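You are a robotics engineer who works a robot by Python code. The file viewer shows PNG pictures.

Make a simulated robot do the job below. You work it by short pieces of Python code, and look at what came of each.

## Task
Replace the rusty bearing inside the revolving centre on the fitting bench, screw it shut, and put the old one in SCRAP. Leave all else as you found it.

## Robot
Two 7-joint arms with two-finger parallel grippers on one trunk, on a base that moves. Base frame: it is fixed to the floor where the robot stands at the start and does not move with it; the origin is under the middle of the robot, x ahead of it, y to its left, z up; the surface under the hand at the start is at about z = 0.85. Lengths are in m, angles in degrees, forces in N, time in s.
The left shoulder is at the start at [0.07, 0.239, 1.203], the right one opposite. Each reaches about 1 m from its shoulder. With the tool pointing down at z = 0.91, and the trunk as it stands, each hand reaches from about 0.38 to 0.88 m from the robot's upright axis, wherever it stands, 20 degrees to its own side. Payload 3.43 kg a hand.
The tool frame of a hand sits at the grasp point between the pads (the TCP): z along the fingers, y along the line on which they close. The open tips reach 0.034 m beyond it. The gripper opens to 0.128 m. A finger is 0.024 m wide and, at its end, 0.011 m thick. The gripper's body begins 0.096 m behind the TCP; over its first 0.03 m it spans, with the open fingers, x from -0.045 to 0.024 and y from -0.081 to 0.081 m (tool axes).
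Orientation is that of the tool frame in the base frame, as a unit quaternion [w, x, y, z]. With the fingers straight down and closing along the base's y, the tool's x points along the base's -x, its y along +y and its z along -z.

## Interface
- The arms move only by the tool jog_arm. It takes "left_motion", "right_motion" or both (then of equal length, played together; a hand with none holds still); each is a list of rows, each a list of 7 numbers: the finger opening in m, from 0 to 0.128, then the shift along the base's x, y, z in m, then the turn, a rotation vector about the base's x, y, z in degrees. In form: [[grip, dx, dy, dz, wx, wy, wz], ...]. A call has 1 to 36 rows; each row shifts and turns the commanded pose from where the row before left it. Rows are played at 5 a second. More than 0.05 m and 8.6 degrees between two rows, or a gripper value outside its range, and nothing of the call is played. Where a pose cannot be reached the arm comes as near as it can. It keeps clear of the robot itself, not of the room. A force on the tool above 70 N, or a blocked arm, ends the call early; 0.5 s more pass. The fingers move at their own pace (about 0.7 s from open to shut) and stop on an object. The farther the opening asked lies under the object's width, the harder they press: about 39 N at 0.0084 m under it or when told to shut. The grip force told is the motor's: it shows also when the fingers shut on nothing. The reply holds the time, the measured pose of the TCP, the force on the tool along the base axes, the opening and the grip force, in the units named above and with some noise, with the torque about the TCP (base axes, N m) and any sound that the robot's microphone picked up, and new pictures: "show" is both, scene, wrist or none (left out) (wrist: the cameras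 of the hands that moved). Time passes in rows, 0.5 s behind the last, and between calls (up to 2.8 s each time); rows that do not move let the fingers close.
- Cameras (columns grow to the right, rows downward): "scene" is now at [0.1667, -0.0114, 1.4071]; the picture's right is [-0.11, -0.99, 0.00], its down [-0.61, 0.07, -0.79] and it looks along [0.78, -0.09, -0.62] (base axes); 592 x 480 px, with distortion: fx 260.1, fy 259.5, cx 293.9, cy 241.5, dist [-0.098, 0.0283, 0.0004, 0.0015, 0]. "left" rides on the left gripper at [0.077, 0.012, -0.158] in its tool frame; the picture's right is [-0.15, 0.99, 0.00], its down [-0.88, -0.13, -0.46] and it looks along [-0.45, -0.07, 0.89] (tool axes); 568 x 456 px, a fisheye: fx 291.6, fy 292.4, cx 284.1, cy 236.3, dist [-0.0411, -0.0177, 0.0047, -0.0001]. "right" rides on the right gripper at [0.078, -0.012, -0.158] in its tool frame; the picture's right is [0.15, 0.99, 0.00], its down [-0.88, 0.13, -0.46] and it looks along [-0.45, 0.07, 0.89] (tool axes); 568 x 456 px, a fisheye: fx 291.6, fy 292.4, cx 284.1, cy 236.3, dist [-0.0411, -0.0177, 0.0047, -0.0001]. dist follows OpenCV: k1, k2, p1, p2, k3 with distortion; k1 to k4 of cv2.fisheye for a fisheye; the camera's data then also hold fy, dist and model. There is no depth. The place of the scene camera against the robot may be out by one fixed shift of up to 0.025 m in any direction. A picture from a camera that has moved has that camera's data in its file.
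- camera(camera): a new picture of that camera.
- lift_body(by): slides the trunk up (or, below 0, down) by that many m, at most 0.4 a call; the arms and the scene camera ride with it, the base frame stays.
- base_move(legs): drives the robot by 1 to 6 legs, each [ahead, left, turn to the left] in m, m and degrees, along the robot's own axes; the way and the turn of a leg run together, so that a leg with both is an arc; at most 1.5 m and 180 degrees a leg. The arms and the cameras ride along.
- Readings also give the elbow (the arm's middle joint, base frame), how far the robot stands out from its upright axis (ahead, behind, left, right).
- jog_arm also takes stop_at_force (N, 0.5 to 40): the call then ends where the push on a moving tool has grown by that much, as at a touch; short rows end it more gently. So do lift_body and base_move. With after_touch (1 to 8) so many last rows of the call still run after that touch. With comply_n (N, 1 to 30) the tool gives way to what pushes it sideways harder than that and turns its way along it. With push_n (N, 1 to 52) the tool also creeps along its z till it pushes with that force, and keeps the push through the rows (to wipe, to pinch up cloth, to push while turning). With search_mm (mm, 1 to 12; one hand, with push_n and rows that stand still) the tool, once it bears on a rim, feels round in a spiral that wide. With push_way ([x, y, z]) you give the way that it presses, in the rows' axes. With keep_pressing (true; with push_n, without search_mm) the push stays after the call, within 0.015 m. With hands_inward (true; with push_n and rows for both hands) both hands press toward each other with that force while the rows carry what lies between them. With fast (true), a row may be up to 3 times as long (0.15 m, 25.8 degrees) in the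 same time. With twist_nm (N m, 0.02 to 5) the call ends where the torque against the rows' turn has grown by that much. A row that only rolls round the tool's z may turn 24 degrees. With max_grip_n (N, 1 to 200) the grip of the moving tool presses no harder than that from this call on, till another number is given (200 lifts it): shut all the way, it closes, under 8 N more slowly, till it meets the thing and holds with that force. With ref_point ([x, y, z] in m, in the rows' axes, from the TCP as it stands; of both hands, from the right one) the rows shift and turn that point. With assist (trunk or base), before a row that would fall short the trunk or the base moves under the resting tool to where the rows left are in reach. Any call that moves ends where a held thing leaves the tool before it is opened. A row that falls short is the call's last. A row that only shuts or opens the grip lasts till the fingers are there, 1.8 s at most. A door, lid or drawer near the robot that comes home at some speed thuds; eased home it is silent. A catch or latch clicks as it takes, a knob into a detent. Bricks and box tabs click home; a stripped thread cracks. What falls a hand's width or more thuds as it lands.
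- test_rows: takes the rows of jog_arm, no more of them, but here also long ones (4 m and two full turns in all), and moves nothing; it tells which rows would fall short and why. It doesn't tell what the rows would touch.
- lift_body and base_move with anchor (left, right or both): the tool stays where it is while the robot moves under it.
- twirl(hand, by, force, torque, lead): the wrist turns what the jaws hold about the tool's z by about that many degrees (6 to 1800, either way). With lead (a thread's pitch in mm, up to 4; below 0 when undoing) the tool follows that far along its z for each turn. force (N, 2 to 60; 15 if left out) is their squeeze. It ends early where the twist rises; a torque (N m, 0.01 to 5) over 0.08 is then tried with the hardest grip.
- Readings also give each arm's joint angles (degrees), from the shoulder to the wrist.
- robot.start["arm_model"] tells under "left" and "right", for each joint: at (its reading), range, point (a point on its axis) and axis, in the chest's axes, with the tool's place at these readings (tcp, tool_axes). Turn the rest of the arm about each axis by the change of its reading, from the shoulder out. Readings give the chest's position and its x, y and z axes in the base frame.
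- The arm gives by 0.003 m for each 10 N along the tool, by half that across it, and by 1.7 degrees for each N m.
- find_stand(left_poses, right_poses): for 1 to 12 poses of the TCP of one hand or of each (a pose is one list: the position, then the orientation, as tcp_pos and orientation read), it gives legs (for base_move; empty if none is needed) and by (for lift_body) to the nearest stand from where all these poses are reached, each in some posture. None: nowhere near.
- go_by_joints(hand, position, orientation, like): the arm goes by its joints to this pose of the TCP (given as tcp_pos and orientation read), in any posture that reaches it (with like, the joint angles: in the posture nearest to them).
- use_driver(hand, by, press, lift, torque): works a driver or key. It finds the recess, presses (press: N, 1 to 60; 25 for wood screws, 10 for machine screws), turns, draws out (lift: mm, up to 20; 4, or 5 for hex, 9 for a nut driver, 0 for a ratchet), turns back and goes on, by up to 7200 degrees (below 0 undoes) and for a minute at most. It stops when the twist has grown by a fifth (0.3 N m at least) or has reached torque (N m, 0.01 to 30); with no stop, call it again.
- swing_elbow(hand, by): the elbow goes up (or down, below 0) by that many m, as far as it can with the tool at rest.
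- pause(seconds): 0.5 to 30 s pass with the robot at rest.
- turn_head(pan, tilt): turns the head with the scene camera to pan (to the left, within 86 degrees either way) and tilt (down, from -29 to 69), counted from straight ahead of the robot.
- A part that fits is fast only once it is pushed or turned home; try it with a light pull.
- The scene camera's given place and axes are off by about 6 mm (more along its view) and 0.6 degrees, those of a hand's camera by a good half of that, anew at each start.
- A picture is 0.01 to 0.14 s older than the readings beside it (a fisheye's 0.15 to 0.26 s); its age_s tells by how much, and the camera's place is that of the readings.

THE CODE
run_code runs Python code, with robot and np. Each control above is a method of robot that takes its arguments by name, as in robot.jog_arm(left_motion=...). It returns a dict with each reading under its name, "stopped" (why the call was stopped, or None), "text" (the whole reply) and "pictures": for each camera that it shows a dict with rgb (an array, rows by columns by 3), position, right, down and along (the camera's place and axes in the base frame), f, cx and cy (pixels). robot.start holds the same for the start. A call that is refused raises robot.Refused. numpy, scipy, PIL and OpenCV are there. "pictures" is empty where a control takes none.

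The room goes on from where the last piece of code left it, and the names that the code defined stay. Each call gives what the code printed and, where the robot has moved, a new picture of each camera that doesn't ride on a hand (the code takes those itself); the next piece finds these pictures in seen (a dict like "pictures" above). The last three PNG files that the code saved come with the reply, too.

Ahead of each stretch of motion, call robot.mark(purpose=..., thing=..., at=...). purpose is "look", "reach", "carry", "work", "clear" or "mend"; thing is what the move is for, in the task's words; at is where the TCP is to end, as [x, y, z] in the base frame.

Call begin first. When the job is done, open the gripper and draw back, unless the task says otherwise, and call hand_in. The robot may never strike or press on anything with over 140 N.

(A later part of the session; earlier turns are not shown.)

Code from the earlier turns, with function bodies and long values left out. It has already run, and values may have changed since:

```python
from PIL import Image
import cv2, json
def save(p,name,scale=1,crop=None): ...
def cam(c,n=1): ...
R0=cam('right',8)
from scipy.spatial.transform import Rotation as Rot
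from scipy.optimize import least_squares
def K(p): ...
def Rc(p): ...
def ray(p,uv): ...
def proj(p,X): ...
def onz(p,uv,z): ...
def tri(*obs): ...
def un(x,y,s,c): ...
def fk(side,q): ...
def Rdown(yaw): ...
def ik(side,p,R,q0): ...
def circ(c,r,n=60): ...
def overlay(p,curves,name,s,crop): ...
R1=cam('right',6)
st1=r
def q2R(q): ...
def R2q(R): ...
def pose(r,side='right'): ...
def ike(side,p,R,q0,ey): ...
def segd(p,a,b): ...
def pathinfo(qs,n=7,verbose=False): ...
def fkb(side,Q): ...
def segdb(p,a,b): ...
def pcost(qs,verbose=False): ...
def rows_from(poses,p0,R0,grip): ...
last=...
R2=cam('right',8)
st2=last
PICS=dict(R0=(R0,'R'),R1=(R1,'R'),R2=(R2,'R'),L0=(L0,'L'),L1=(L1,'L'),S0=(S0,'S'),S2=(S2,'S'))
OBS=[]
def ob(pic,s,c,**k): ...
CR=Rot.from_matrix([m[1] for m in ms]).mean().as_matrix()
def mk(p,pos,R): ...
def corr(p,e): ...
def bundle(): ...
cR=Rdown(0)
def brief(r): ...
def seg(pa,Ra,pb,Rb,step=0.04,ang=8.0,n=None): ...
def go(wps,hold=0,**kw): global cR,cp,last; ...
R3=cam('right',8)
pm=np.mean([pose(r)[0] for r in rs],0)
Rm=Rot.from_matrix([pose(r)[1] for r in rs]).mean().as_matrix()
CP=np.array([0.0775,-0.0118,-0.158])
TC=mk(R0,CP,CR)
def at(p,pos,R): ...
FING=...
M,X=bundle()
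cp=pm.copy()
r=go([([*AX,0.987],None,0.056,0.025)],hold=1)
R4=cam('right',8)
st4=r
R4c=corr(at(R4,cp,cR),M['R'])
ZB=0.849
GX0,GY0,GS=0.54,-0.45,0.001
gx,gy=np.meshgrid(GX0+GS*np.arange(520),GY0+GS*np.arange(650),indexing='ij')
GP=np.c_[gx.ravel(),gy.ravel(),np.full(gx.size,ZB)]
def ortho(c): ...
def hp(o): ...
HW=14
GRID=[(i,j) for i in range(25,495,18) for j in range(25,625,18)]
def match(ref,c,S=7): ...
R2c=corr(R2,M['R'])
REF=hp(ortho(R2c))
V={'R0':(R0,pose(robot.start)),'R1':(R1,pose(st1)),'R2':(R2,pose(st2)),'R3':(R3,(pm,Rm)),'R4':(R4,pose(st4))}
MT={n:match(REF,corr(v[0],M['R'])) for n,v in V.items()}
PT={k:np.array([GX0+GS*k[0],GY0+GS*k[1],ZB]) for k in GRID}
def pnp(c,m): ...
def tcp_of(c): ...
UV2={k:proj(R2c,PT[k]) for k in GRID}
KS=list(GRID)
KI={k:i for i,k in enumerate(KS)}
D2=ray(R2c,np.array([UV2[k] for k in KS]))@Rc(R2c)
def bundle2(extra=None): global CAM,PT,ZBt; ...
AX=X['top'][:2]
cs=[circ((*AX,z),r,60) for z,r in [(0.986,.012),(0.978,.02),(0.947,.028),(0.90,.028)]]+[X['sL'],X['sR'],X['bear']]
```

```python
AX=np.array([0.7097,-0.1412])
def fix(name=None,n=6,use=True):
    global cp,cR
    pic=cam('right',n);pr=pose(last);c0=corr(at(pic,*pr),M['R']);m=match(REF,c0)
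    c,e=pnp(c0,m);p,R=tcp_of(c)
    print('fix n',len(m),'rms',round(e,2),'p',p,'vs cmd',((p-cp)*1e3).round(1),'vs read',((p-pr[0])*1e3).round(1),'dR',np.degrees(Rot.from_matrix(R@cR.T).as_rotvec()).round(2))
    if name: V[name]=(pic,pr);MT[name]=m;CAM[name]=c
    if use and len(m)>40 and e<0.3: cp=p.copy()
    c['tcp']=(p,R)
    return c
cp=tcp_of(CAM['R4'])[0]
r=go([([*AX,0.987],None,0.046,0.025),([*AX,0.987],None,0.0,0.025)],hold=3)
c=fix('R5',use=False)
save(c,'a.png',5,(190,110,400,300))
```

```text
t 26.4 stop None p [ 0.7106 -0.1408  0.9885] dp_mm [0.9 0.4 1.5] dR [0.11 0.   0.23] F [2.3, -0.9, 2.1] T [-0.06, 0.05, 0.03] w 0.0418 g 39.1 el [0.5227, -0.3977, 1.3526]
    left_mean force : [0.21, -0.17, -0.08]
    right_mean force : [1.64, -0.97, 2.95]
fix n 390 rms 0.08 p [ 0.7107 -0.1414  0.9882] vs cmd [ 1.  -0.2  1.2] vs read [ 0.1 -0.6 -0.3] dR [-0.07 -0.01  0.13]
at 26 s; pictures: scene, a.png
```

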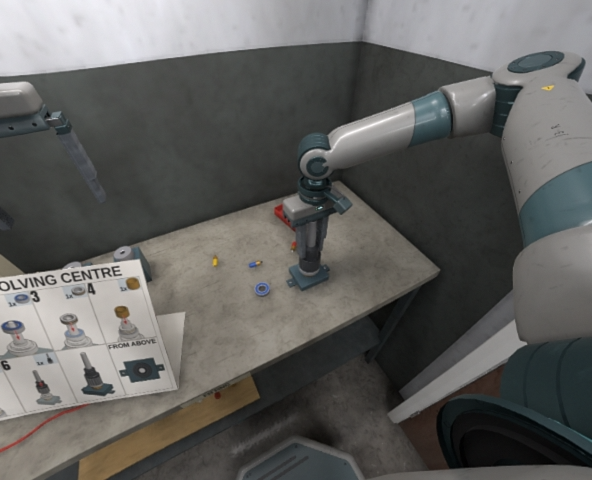

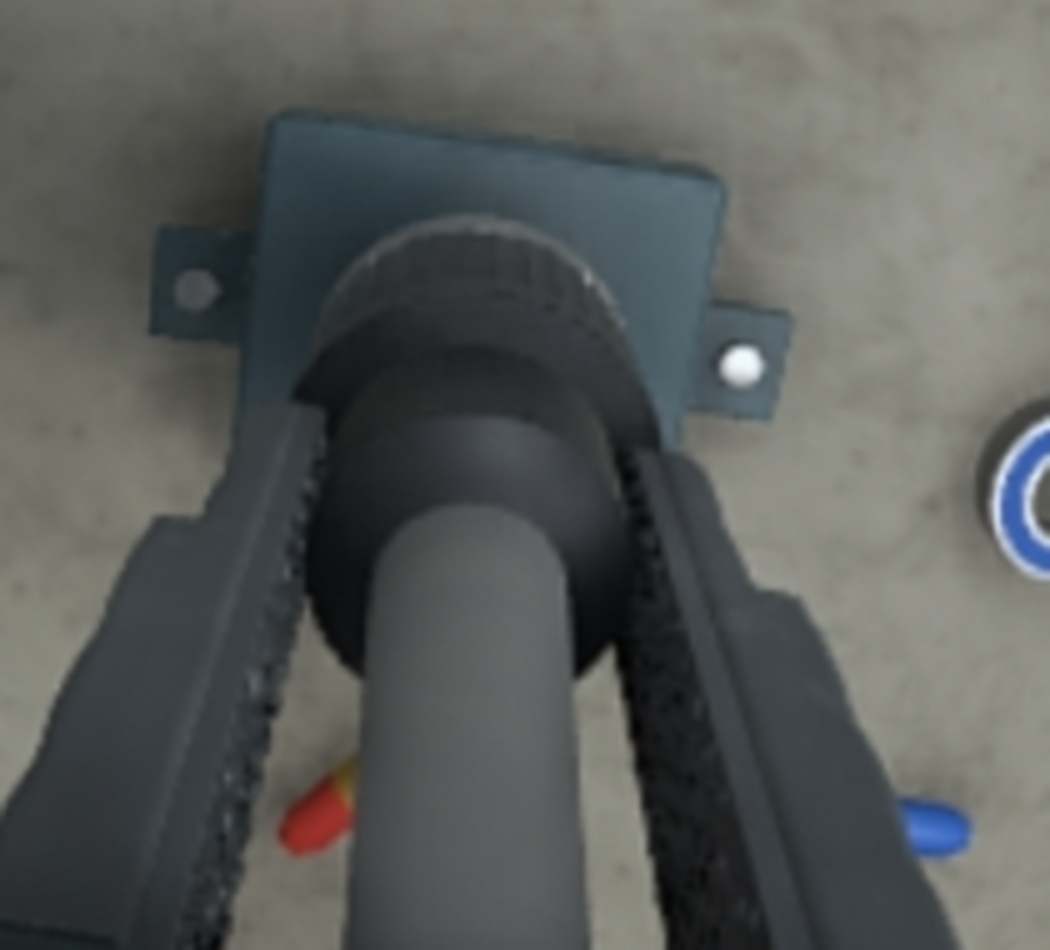

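```python
robot.mark(purpose='work',thing='housing of the revolving centre (unscrew)',at=[*AX,0.995])
def roll(angs,lead=0.0,g=0.0,**kw):
    global cp,cR,last
    rows=[[g,0,0,float(lead*a/360),0,0,float(a)] for a in angs]
    r=robot.jog_arm(right_motion=rows,**kw);last=r
    cR=Rot.from_euler('z',sum(angs),degrees=True).as_matrix()@cR;cp=cp+[0,0,lead*sum(angs)/360]
    brief(r)
    if r['stopped']: cR=Rdown(yaw_of(pose(r)[1]))
    return r
def yaw_of(R): return np.degrees(np.arctan2(-R[0,1],R[1,1]))
r=roll([1,1.5,1.5],0.002)
r=roll([3,5,8,10,15,15,15,15],0.002,twist_nm=1.5)
c=fix('R6',use=False)
save(c,'a.png',4,(160,90,420,310))
```

```text
t 27.4 stop None p [ 0.7106 -0.1407  0.9885] dp_mm [0.9 0.5 1.5] dR [ 0.   -0.11 -0.56] F [1.6, 2.4, 1.6] T [0.0, 0.04, -0.36] w 0.0418 g 38.6 el [0.5274, -0.3968, 1.3545]
t 29.5 stop None p [ 0.7099 -0.1403  0.9881] dp_mm [0.2 0.9 0.6] dR [ 0.16 -0.    0.  ] F [-0.5, 4.9, 2.6] T [-0.06, -0.05, -0.05] w 0.0418 g 39.2 el [0.5271, -0.3967, 1.351]
fix n 198 rms 0.13 p [ 0.7095 -0.1409  0.9884] vs cmd [-0.2  0.3  0.9] vs read [-0.4 -0.6  0.3] dR [ 0.18 -0.01 -0.82]
at 29 s; pictures: scene, a.png
```

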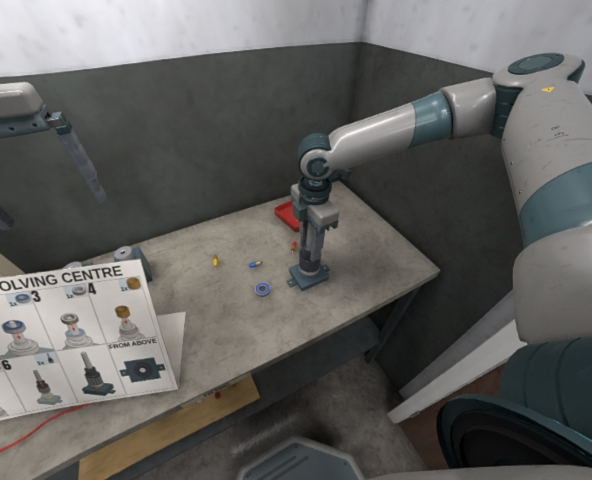

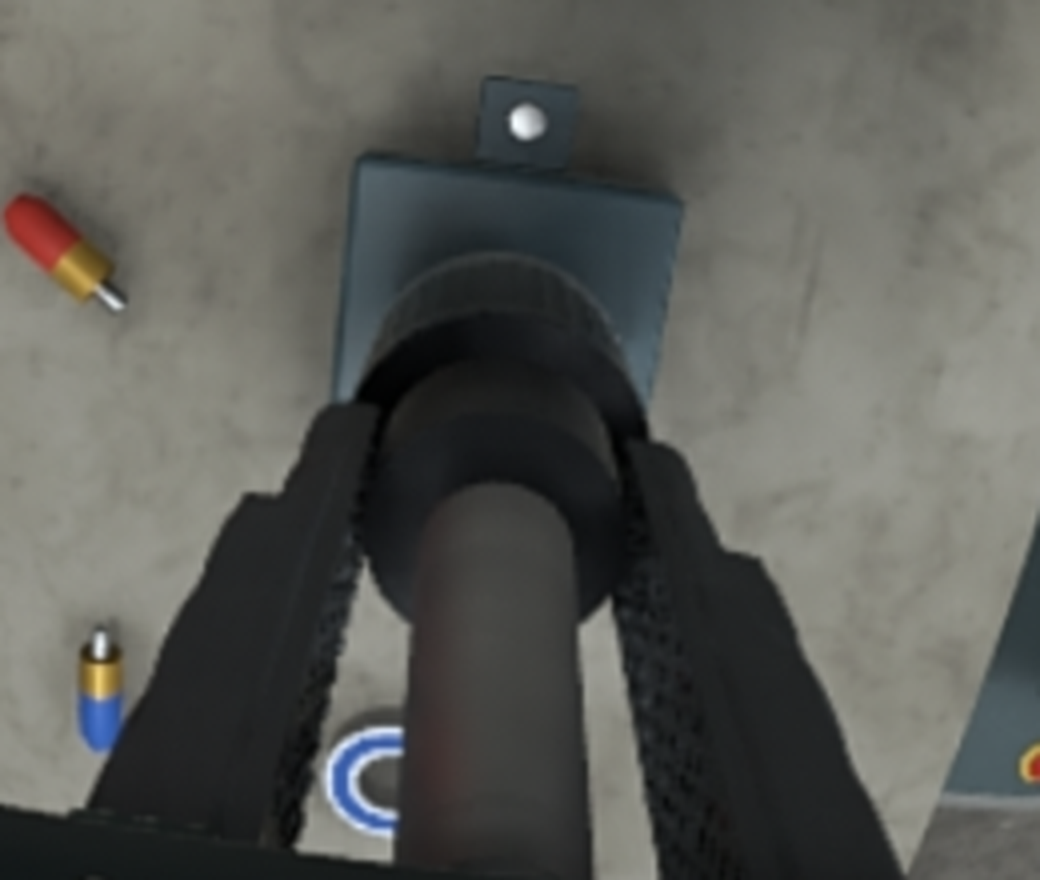

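```python
r=roll([15,20,20,20,15],0.002,twist_nm=1.0)
c=fix('R7',use=False)
save(c,'a.png',4,(160,90,420,310))
print(r['right_joint angles'])
bundle2()
for n in ('top','bear','sL','sR'):
    X[n],e=tri(*[(CAM[a],uv) for a,b,uv in OBS if b==n and a in CAM]);print(n,X[n])
for n in CAM:
    p,R=tcp_of(CAM[n]);print(n,p,R[:,2])
```

```text
t 31.0 stop None p [ 0.7088 -0.1413  0.9885] dp_mm [-0.9 -0.1  0.5] dR [ 0.    0.11 -0.11] F [-2.6, -0.1, 0.7] T [0.25, -0.08, -0.03] w 0.0418 g 38.7 el [0.5216, -0.3991, 1.3481]
fix n 354 rms 0.09 p [ 0.7084 -0.1423  0.989 ] vs cmd [-1.3 -1.1  1. ] vs read [-0.4 -1.   0.5] dR [ 0.12  0.22 -1.09]
[106.6, 51.4, -122.2, 115.2, 91.5, -68.5, -119.3]
mount [ 1.9257  1.6535  1.2893  0.3354 -0.4309  0.6355] fp [-0.4884  0.6051 -0.0402] zb 0.8496642091695382 rms 0.3094104509832367
[[ 1.2  -0.19  0.42  0.   -0.    0.3 ]
 [ 0.19  0.24 -0.08 -0.01  0.06  0.28]
 [-0.54 -0.41 -0.23  0.36 -0.05  0.17]
 [-0.1   0.84  0.68 -0.11  0.1   0.13]
 [-0.47  0.59 -0.85 -0.09  0.08  0.15]
 [ 0.06 -0.32 -0.45 -0.14  0.01  0.13]
 [-0.23 -0.31  0.18  0.01  0.03 -0.59]
 [-0.11 -0.44  0.32  0.09  0.09 -0.75]]
top [ 0.7099 -0.1408  1.0653]
bear [ 0.7245 -0.0028  0.86  ]
sL [ 0.7101 -0.0838  0.8543]
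sR [ 0.7089 -0.1976  0.8562]
R0 [ 0.6241 -0.3573  1.1926] [-0.0019  0.0001 -1.    ]
R1 [ 0.7941 -0.1985  1.2726] [-0.0031 -0.0001 -1.    ]
R2 [ 0.7056 -0.1431  1.1819] [ 0.0069  0.0044 -1.    ]
R3 [ 0.7059 -0.1415  1.0751] [ 0.0002  0.0001 -1.    ]
R4 [ 0.7107 -0.1397  0.9877] [-0.0015  0.0005 -1.    ]
R5 [ 0.7107 -0.1411  0.9881] [-0.0001 -0.0004 -1.    ]
R6 [ 0.7097 -0.1406  0.9883] [-0.0004  0.003  -1.    ]
R7 [ 0.7087 -0.1417  0.9888] [-0.0035  0.0017 -1.    ]
at 31 s; pictures: scene, a.png
```

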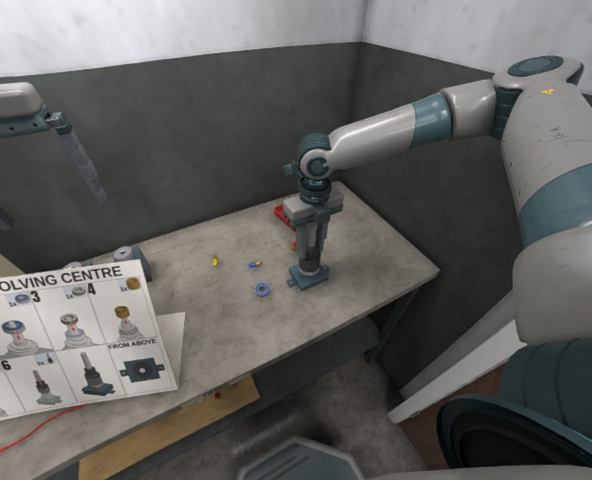

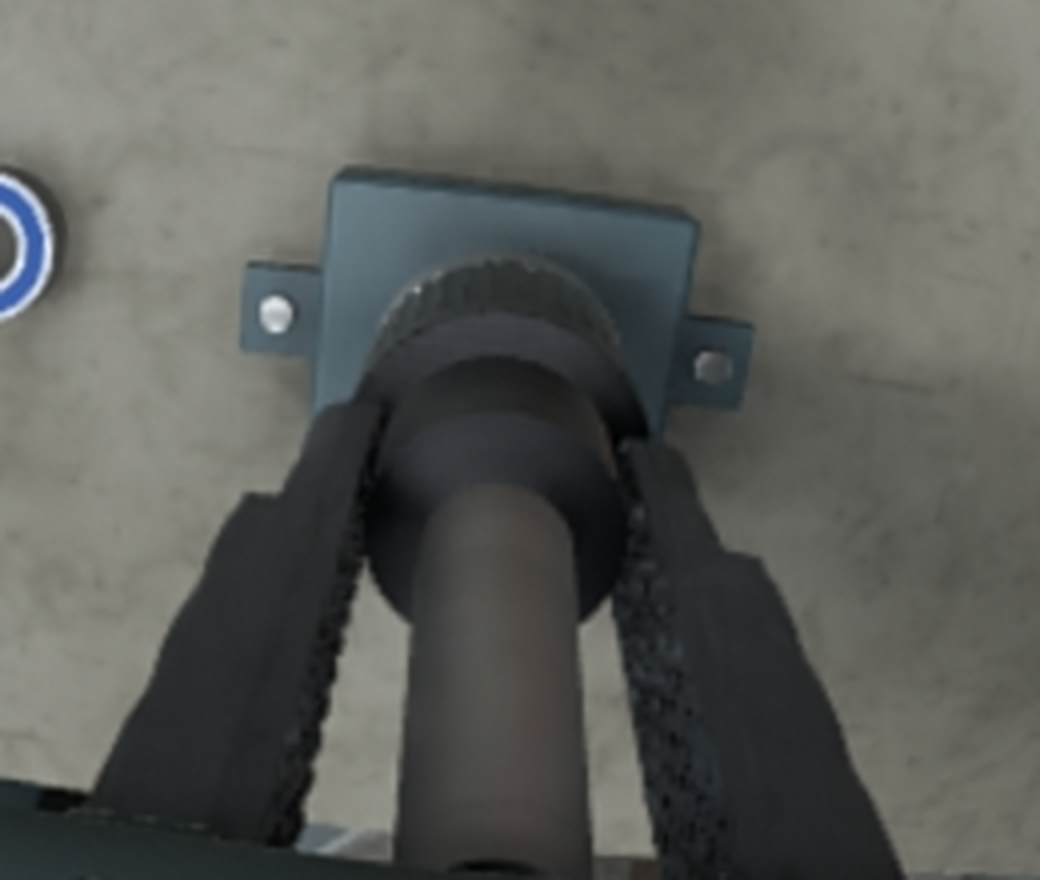

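```python
r=robot.twirl(hand='right',by=-900,force=35,lead=-1.5);last=r;print(r['text'])
cp,R_=pose(r);cR=Rdown(yaw_of(R_))
c=fix('R8')
save(c,'a.png',4,(160,90,420,310));save(cam('left',4),'c.png',8,(0,110,150,230))
```

```text
t: 72.2
left_tcp_pos: [0.7884, 0.3067, 1.2416]
left_orientation: [-0.001, -0.001, 1.0, 0.0]
left_contact_force: [0.1, 0.1, 0.0]
left_mean force: [-0.02, -0.19, 0.06]
left_torque: [0.0, -0.02, 0.07]
left_width: 0.1283
left_grip_force: 0.0
left_joint angles: [116.2, 29.9, -99.7, 91.7, 112.5, -93.0, 60.6]
left_elbow: [0.5911, 0.5841, 1.4508]
right_tcp_pos: [0.7105, -0.1427, 0.9935]
right_orientation: [0.007, 1.0, 0.0, -0.004]
right_contact_force: [0.0, 0.1, -0.2]
right_mean force: [-0.38, 0.09, -2.2]
right_torque: [-0.01, -0.01, -0.03]
right_width: 0.0635
right_grip_force: 0.1
right_joint angles: [70.2, 53.7, -71.8, 114.9, 80.1, -97.4, -121.2]
right_elbow: [0.5062, -0.4051, 1.1968]
trunk travel left (down, up): [-0.764, 0.176]
robot x, y, heading: [0.1693, 0.1563, -0.4]
stands out: [0.671, 0.299, 0.501, 0.646]
chest position: [0.1765, 0.159, 1.2841]
chest axes: [[1.0, -0.0001, -0.0041], [0.0001, 1.0, 0.0006], [0.0041, -0.0006, 1.0]]
head pan, tilt: [-28.1, 45.0]
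fingers rolled: -900.0
strokes: 6
fix n 329 rms 0.07 p [ 0.711  -0.1418  0.9942] vs cmd [0.5 0.9 0.7] vs read [0.5 0.9 0.7] dR [-0.63  0.45  0.13]
at 72 s; pictures: scene, a.png, c.png
```

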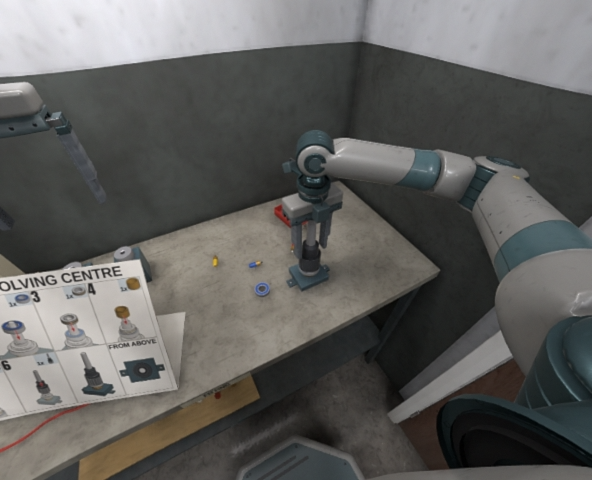

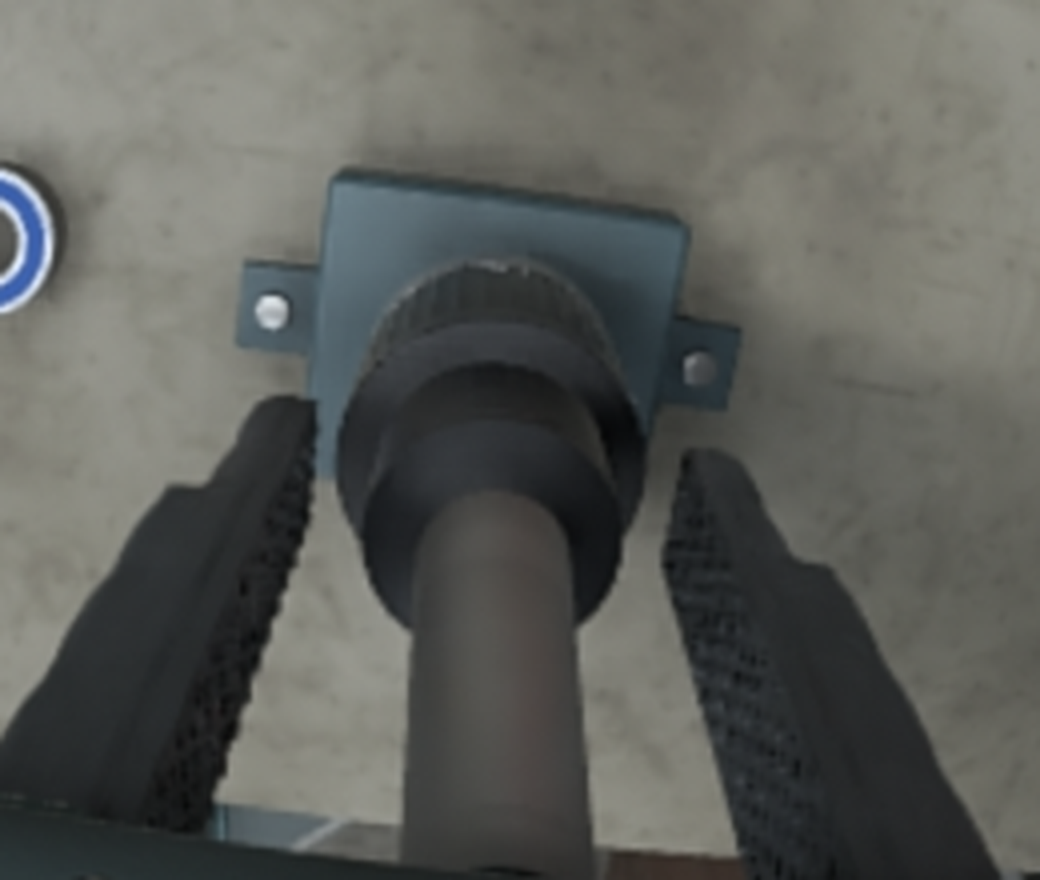

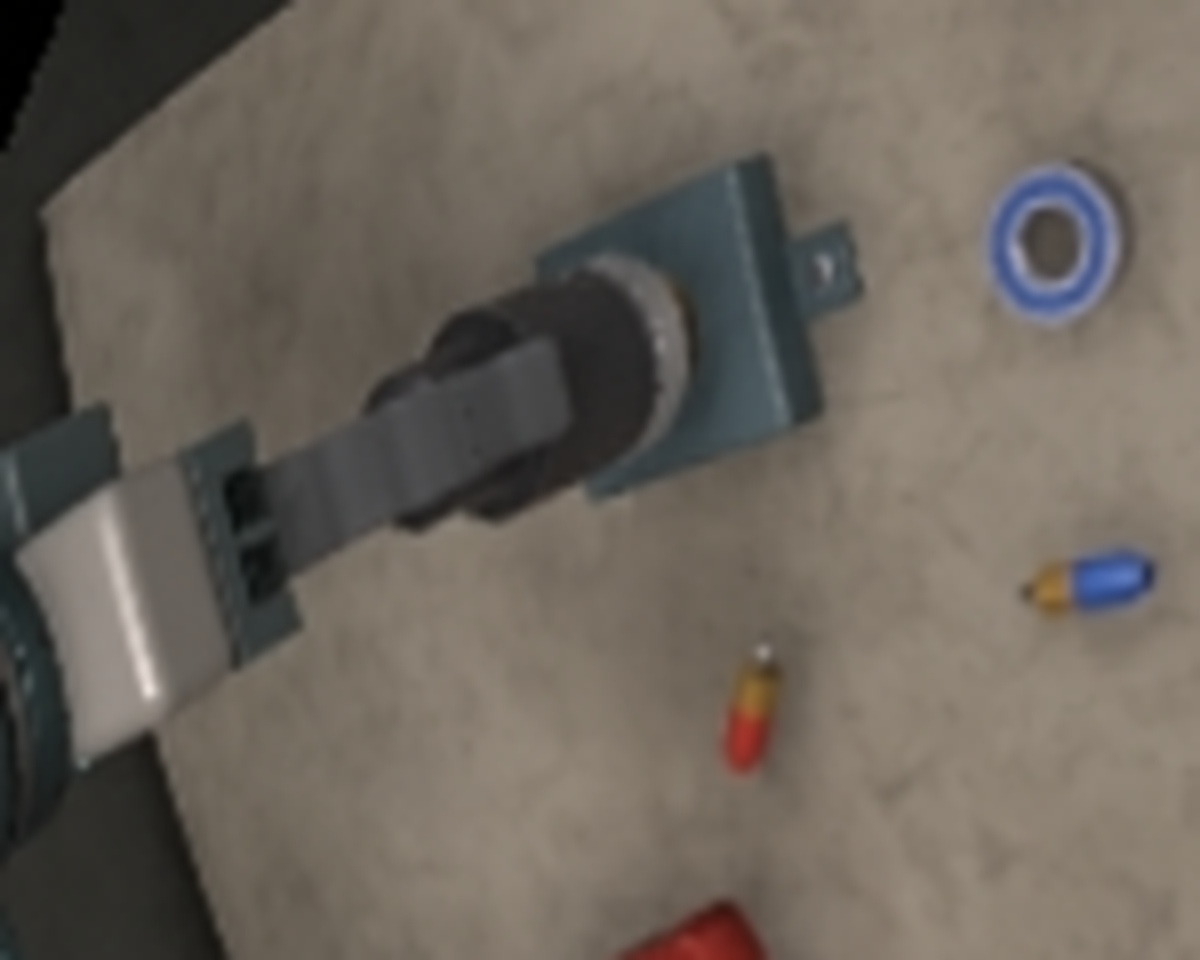

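```python
from scipy.ndimage import map_coordinates, gaussian_filter1d
def edges(c,cen,r,a0,a1,n=40,S=3.0,sign=0,chan=None):
    a=np.radians(np.linspace(a0,a1,n));P=lambda a:np.c_[cen[0]+r*np.cos(a),cen[1]+r*np.sin(a),np.full(len(a),cen[2])]
    u=proj(c,P(a));t=proj(c,P(a+1e-3))-u;nr=np.c_[t[:,1],-t[:,0]];nr/=np.linalg.norm(nr,axis=1)[:,None]
    if ((u-proj(c,cen))*nr).sum()<0: nr=-nr
    g=c['rgb'].astype(float)@(np.ones(3)/3 if chan is None else np.array(chan,float));s=np.arange(-S,S+.01,0.1);out=[]
    for uu,nn in zip(u,nr):
        q=uu+s[:,None]*nn;pr=map_coordinates(g[max(0,int(uu[1])-12):int(uu[1])+13,max(0,int(uu[0])-12):int(uu[0])+13],[q[:,1]-max(0,int(uu[1])-12),q[:,0]-max(0,int(uu[0])-12)],order=3);d=gaussian_filter1d(pr,3,order=1,mode='nearest')
        d=np.abs(d) if sign==0 else d*sign;k=d.argmax()
        if 2<k<len(s)-3: out.append(q[k])
    return np.array(out)
def cfit(c,U,cen,r,free='xyz'):
    d=ray(c,U);o=c['position'];x0=np.r_[cen,r];I=['xyzr'.index(k) for k in free]
    def f(v):
        x=x0.copy();x[I]+=v*1e-3;P=o+d*((x[2]-o[2])/d[:,2])[:,None];return (np.hypot(P[:,0]-x[0],P[:,1]-x[1])-x[3])*1e3/0.15
    s=least_squares(f,np.zeros(len(I)),loss='cauchy');x=x0.copy();x[I]+=s.x*1e-3
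    return x,round(float(np.median(np.abs(s.fun))*0.15),2)
AX=np.array([0.7098,-0.1410])
for n,a,z in (('R4',180,0.986),('R5',180,0.986),('R6',270,0.986),('R7',0,0.987),('R8',0,0.991)):
    c=CAM[n];o=[]
    for dz,rr in ((0,0.012),(-0.008,0.0205),(-0.039,0.028)):
        U=edges(c,(*AX,z+dz),rr,a-50,a+50);o.append(cfit(c,U,(*AX,z+dz),rr,'z')[0][2])
    print(n,np.array(o))
```

```text
R4 [0.9859 0.9781 0.9423]
R5 [0.9859 0.9781 0.9425]
R6 [0.9848 0.9767 0.9423]
R7 [0.9877 0.9803 0.9473]
R8 [0.9902 0.9827 0.9512]
at 72 s; pictures: none, as the robot has not moved
```

```python
cR=c0R=CAM['R8']['tcp'][1]; cp=CAM['R8']['tcp'][0].copy()
r=go([([*AX,0.990],Rdown(172),0.056,0.025)])
r=roll([-21.5]*8+[0],0,g=0.056)
c=fix('R9');cR=c['tcp'][1]
for dz,rr in ((0,0.012),(-0.008,0.0205)):
    U=edges(c,(*AX,0.989+dz),rr,130,230);print(cfit(c,U,(*AX,0.989+dz),rr,'z'))
```

```text
t 73.1 stop None p [ 0.7105 -0.1386  0.9891] dp_mm [ 0.7  2.4 -0.9] dR [-0.23  0.02 -0.02] F [0.5, -0.5, 0.3] T [0.0, -0.03, 0.0] w 0.0562 g 0.0 el [0.5037, -0.4078, 1.1936]
t 75.2 stop None p [ 0.7101 -0.1388  0.9887] dp_mm [ 0.3  2.2 -1.3] dR [ 0.34 -0.11 -0.11] F [0.1, 0.9, 0.2] T [-0.04, -0.01, -0.01] w 0.0562 g 0.0 el [0.5003, -0.4016, 1.1635]
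fix n 382 rms 0.08 p [ 0.7086 -0.1396  0.9894] vs cmd [-1.2  1.4 -0.6] vs read [-1.5 -0.8  0.7] dR [ 0.44 -0.02  0.59]
(array([ 0.7098, -0.141 ,  0.9915,  0.012 ]), 0.08)
(array([ 0.7098, -0.141 ,  0.9837,  0.0205]), 0.15)
at 75 s; pictures: scene
```

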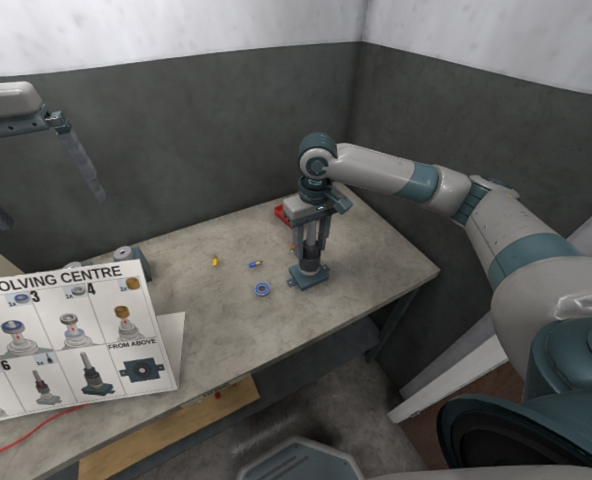

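```python
r=robot.swing_elbow(hand='right',by=0.2);last=r;brief(r);print(r['right_joint angles'])
c=fix('R10');cR=c['tcp'][1]
r=go([([*AX,0.990],Rdown(0),0.050,0.025)],hold=1)
c=fix('R11',use=False)
```

```text
t 77.5 stop None p [ 0.7101 -0.1386  0.9887] dp_mm [ 1.5  1.  -0.7] dR [-0.09 -0.09 -0.71] F [0.4, -0.8, 0.4] T [0.06, 0.0, 0.02] w 0.0562 g 0.1 el [0.5235, -0.397, 1.354]
[107.6, 51.2, -123.3, 115.4, 91.9, -67.4, 60.7]
fix n 388 rms 0.08 p [ 0.7091 -0.1397  0.9893] vs cmd [ 0.5 -0.2 -0.1] vs read [-1.  -1.1  0.6] dR [ 0.01 -0.02 -0.52]
t 78.0 stop None p [ 0.7112 -0.1402  0.9902] dp_mm [1.4 0.8 0.2] dR [ 0.    0.34 -0.11] F [0.6, 1.3, 0.2] T [0.0, 0.0, 0.0] w 0.0503 g 0.1 el [0.5251, -0.3951, 1.3544]
fix n 388 rms 0.07 p [ 0.7093 -0.1401  0.99  ] vs cmd [-0.5  0.9 -0. ] vs read [-1.9  0.1 -0.2] dR [0.13 0.29 0.06]
at 78 s; pictures: scene
```

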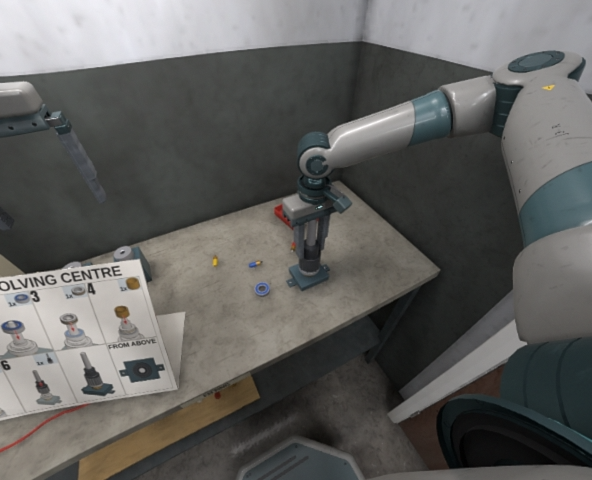

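```python
cp,cR=c['tcp']
r=go([([*AX,0.990],Rdown(0),0.050,0.025),([*AX,0.990],None,0.0,0.025)],hold=1)
c=fix('R12',use=False)
r=go([([*AX,0.999],None,0.0,0.0015)],stop_at_force=16)
c=fix('R13',use=False)
```

```text
t 78.8 stop None p [ 0.7106 -0.1407  0.9905] dp_mm [0.8 0.3 0.5] dR [ 0.    0.   -0.11] F [-1.8, 1.3, 0.0] T [0.06, -0.03, -0.01] w 0.0415 g 39.2 el [0.5254, -0.3937, 1.3555]
    left_mean force : [-0.05, 0.02, -0.05]
    right_mean force : [-0.04, 1.39, 0.18]
fix n 392 rms 0.09 p [ 0.71   -0.1411  0.9901] vs cmd [ 0.2 -0.1  0.1] vs read [-0.6 -0.4 -0.4] dR [-0.05 -0.19  0.05]
t 80.5 stop None p [ 0.7119 -0.1419  0.9965] dp_mm [ 2.1 -0.9 -2.5] dR [0.11 0.   0.  ] F [-1.3, 1.6, -9.1] T [0.03, 0.02, 0.02] w 0.0415 g 39.3 el [0.5218, -0.3977, 1.3552]
fix n 396 rms 0.07 p [ 0.7104 -0.1426  0.9963] vs cmd [ 0.6 -1.6 -2.7] vs read [-1.5 -0.7 -0.2] dR [0.08 0.12 0.09]
at 80 s; pictures: scene
```

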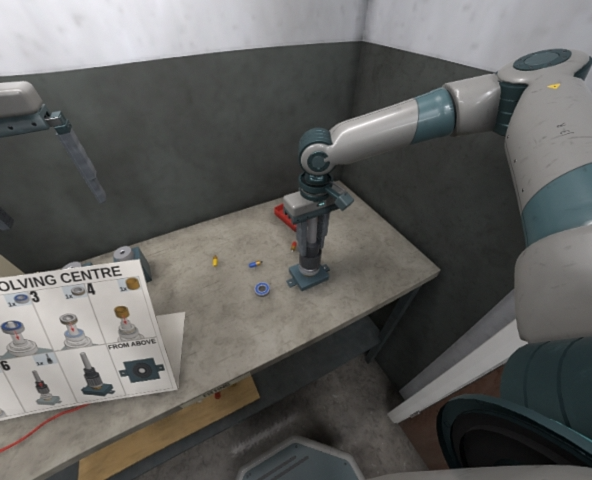

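```python
def inhand(c):
    T=corr(mk(c,np.array([0,0,1.])+Rdown(0)@CP,Rdown(0)@CR),M['R']);return T
for n in ('R5','R12','R13'):
    T=inhand(CAM[n]);U=edges(T,(0,0,1.0),0.012,100,260);print(n,cfit(T,U,(0,0,1.0),0.012,'xy'))
robot.mark(purpose='carry',thing='housing of the revolving centre',at=[0.62,0.095,0.936])
r=go([([AX[0]-0.0004,AX[1]+0.0013,1.005],None,0.0,0.003),([AX[0]-0.0004,AX[1]+0.0013,1.095],None,0.0,0.005)],stop_at_force=10)
c=fix('R14',use=False)
save(cam('scene',4),'b.png',9,(260,190,360,300))
save(cam('left',4),'c.png',8,(0,110,150,230))
```

```text
R5 (array([-0.0016, -0.0002,  1.    ,  0.012 ]), 0.09)
R12 (array([0.0001, 0.0001, 1.    , 0.012 ]), 0.1)
R13 (array([0.0002, 0.0001, 1.    , 0.012 ]), 0.09)
t 85.1 stop None p [ 0.7102 -0.1404  1.094 ] dp_mm [ 0.8 -0.7 -1. ] dR [ 0.   -0.11  0.  ] F [-0.5, 0.3, -7.7] T [0.01, 0.0, -0.02] w 0.0415 g 39.3 el [0.4974, -0.4003, 1.403]
fix n 417 rms 0.05 p [ 0.7102 -0.1414  1.0925] vs cmd [ 0.8 -1.7 -2.5] vs read [-0.  -1.  -1.5] dR [0.04 0.04 0.08]
at 85 s; pictures: scene, b.png, c.png
```

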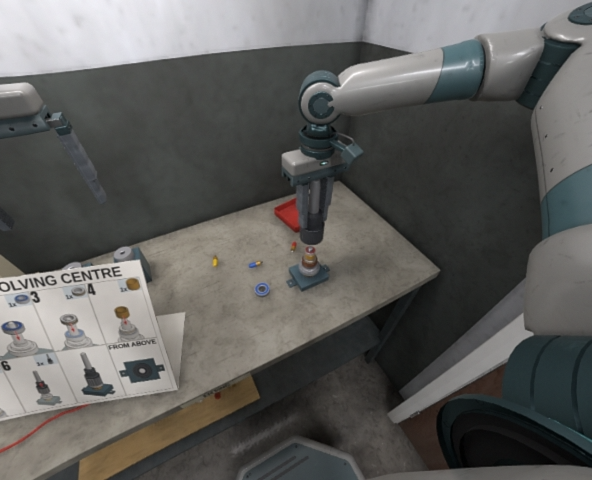

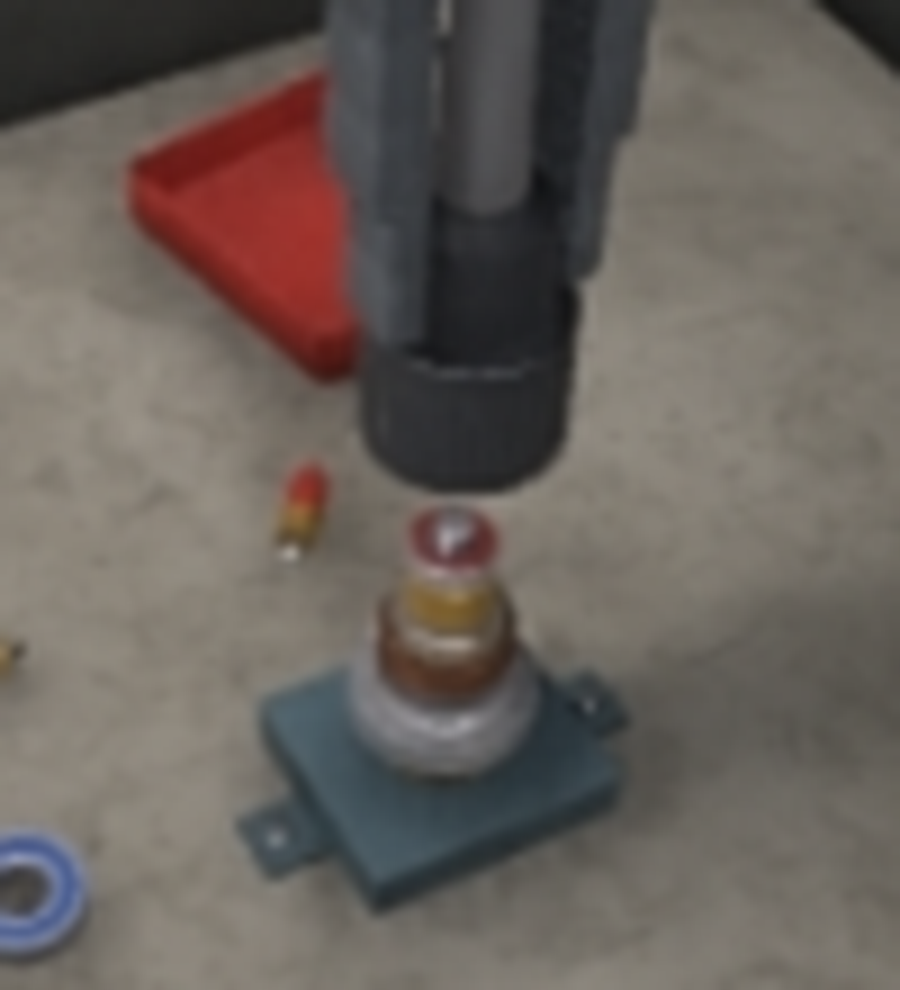

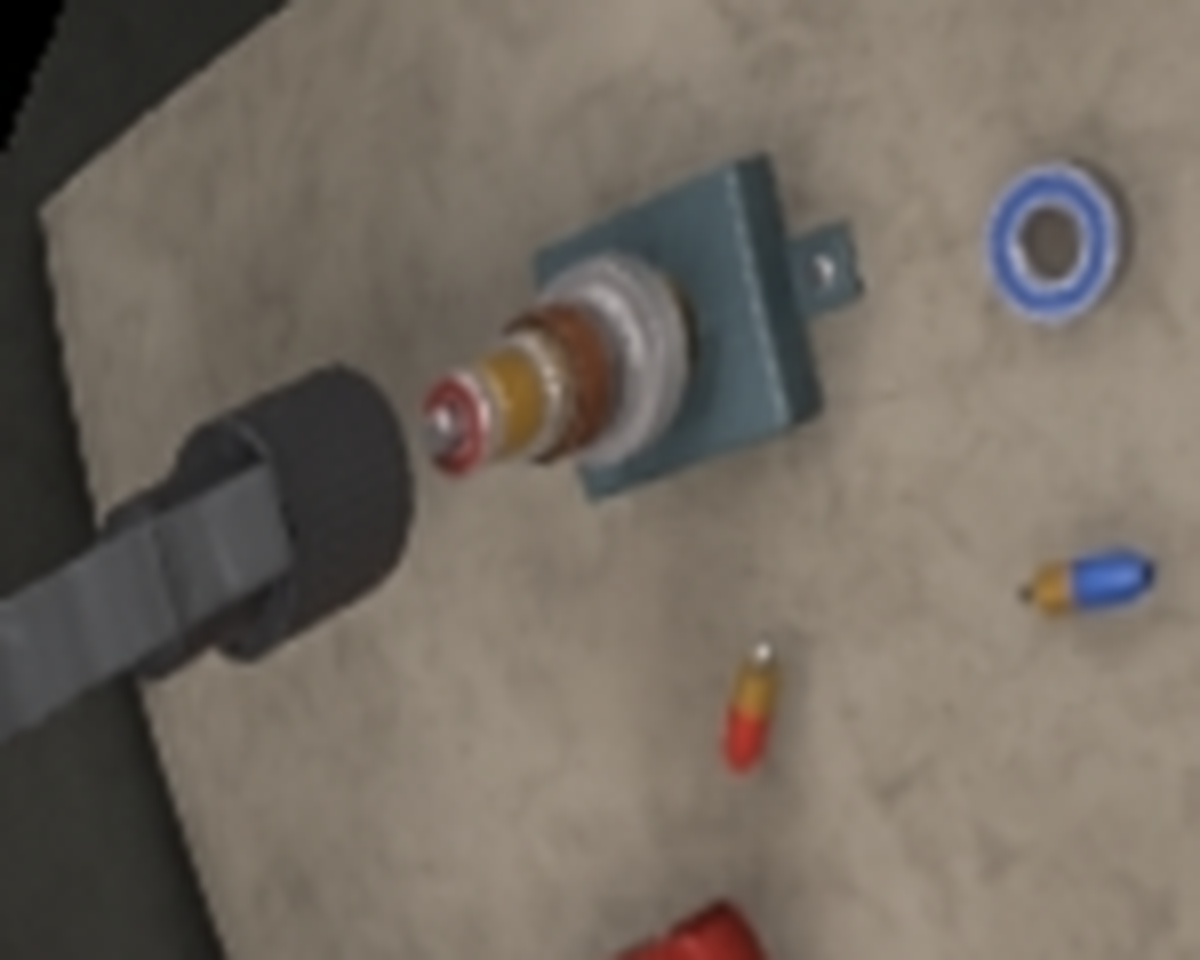

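```python
from scipy.special import comb
def bez(ctrl,g,R=None,vmax=0.035,g0=None,hold=0,**kw):
    global cp,cR,last
    C=np.array([cp]+[list(q) for q in ctrl],float);n=len(C)-1;t=np.linspace(0,1,400)[:,None]
    B=sum(comb(n,k)*t**k*(1-t)**(n-k)*C[k] for k in range(n+1));s=np.r_[0,np.cumsum(np.linalg.norm(np.diff(B,axis=0),axis=1))]
    R=cR if R is None else R;rv=Rot.from_matrix(R@cR.T).as_rotvec()
    N=int(max(3,np.ceil(1.5*s[-1]/vmax),np.ceil(1.5*np.degrees(np.linalg.norm(rv))/8)));u=np.arange(1,N+1)/N;u=u*u*(3-2*u)
    ps=[(np.array([np.interp(v*s[-1],s,B[:,i]) for i in range(3)]),Rot.from_rotvec(rv*v).as_matrix()@cR) for v in u]
    rows=rows_from(ps,cp,cR,g)
    if g0 is not None:
        for row in rows[:N//2]: row[0]=g0
    rows+=[[g,0,0,0,0,0,0]]*hold
    r=robot.jog_arm(right_motion=rows,**kw);last=r;cp,cR=ps[-1];brief(r)
    if r['stopped']: cp=pose(r)[0]; raise RuntimeError(r['stopped'])
    return r
Lst=cam('left',8);Sst=cam('scene',8)
cp,cR=c['tcp']
HP=np.array([0.62,0.115])
robot.mark(purpose='carry',thing='housing of the revolving centre',at=[*HP,0.936])
r=bez([(0.66,0.0,1.095),(*HP,1.06),(*HP,0.948)],0.0,Rdown(0),vmax=0.03)
c=fix('R15')
r=go([([*HP,0.926],None,0.0,0.0012)],stop_at_force=6)
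c=fix('R16')
T=inhand(c);U=edges(T,(0,0,1.0),0.012,100,260);print(cfit(T,U,(0,0,1.0),0.012,'xy'))
save(c,'a.png',2)
```

```text
t 89.1 stop None p [0.6221 0.117  0.9518] dp_mm [2.1 2.  3.8] dR [-0.11 -0.    0.  ] F [-0.3, 0.8, -8.4] T [0.01, -0.02, -0.02] w 0.0415 g 39.1 el [0.6516, -0.1788, 1.3515]
fix n 162 rms 0.1 p [0.6199 0.1154 0.9538] vs cmd [-0.1  0.4  5.8] vs read [-2.2 -1.6  2. ] dR [-0.14  0.09  0.09]
t 93.3 stop stopped in row 19 (right hand): the force on the tool changed by as much as was asked; the commanded pose now lies on the row's line, as far along as the tool got p [0.6199 0.1167 0.9336] dp_mm [-0.1  1.7  7.6] dR [-0.   -0.11  0.  ] F [0.1, 0.5, -6.8] T [0.02, -0.01, 0.02] w 0.0415 g 39.0 el [0.6568, -0.1756, 1.3402]
    stopped in row 19 (right hand) : the force on the tool changed by as much as was asked; the commanded pose now lies on the row's line, as far along as the tool got
fix n 124 rms 0.11 p [0.6191 0.1155 0.9341] vs cmd [-0.8 -1.2  0.5] vs read [-0.8 -1.2  0.5] dR [-0.07 -0.    0.07]
(array([0.0002, 0.0001, 1.    , 0.012 ]), 0.08)
at 93 s; pictures: scene, a.png
```

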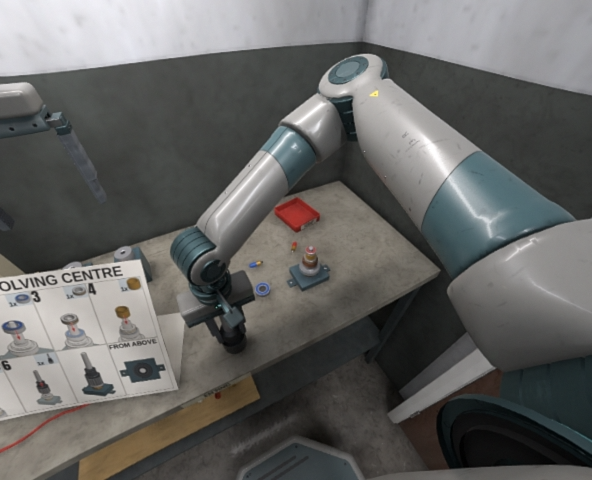

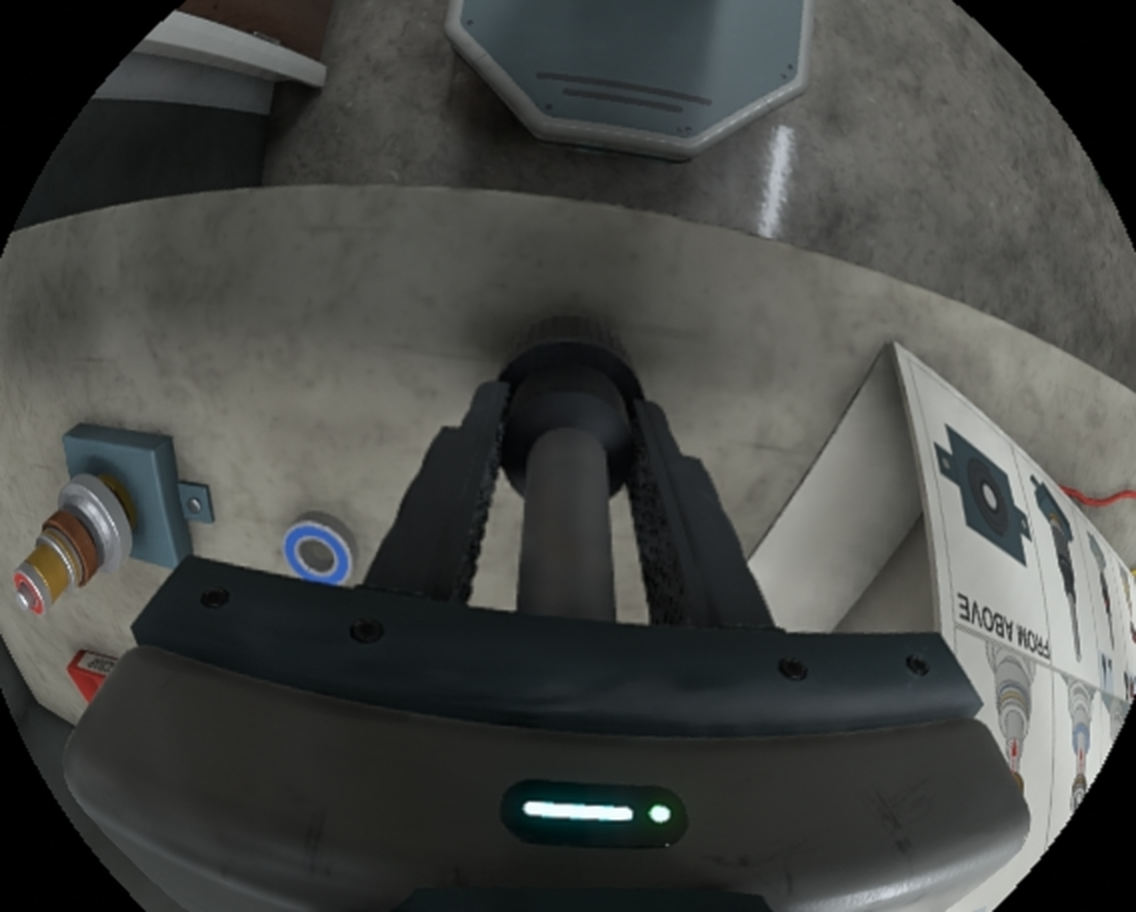

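```python
HPOSE=c['tcp']
def view(c,cen,name,W=0.07,H=0.07,px=9000,curves=(),up=(0,0,1)):
    cen=np.array(cen);a=cen-c['position'];D=np.linalg.norm(a);a/=D;rt=np.cross(a,up);rt/=np.linalg.norm(rt);dn=np.cross(a,rt)
    u,v=np.meshgrid(np.arange(-W,W,1/px),np.arange(-H,H,1/px));P=cen+u[...,None]*rt+v[...,None]*dn
    uv=proj(c,P.reshape(-1,3)).astype(np.float32).reshape(*u.shape,2);im=cv2.remap(c['rgb'],uv[...,0],uv[...,1],cv2.INTER_CUBIC)
    for cv in curves:
        q=np.array(cv).reshape(-1,3)-c['position'];q=q*(D/(q@a))[:,None]
        for x,y in zip((q@rt+W)*px,(q@dn+H)*px): cv2.circle(im,(int(round(x)),int(round(y))),1,(0,255,0),-1)
    if name: Image.fromarray(im).save(name)
    return im
ST=[(0.900,.028),(0.908,.023),(0.913,.021),(0.925,.021),(0.935,.0175),(0.955,.014),(0.963,.014),(0.967,.006)]
cs=[circ((*AX,z),r,30) for z,r in ST]
Image.fromarray(np.hstack([view(CAM['R16'],(*AX,0.925),None,0.04,0.055,8000),view(CAM['R16'],(*AX,0.925),None,0.04,0.055,8000,cs)])).save('a.png')
view(CAM['R15'],(0.9,-0.24,0.865),'b.png',0.07,0.04,5000)
view(Sst,(0.9,-0.24,0.865),'c.png',0.08,0.06,5000)
```

```text
at 93 s; pictures: a.png, b.png, c.png
```

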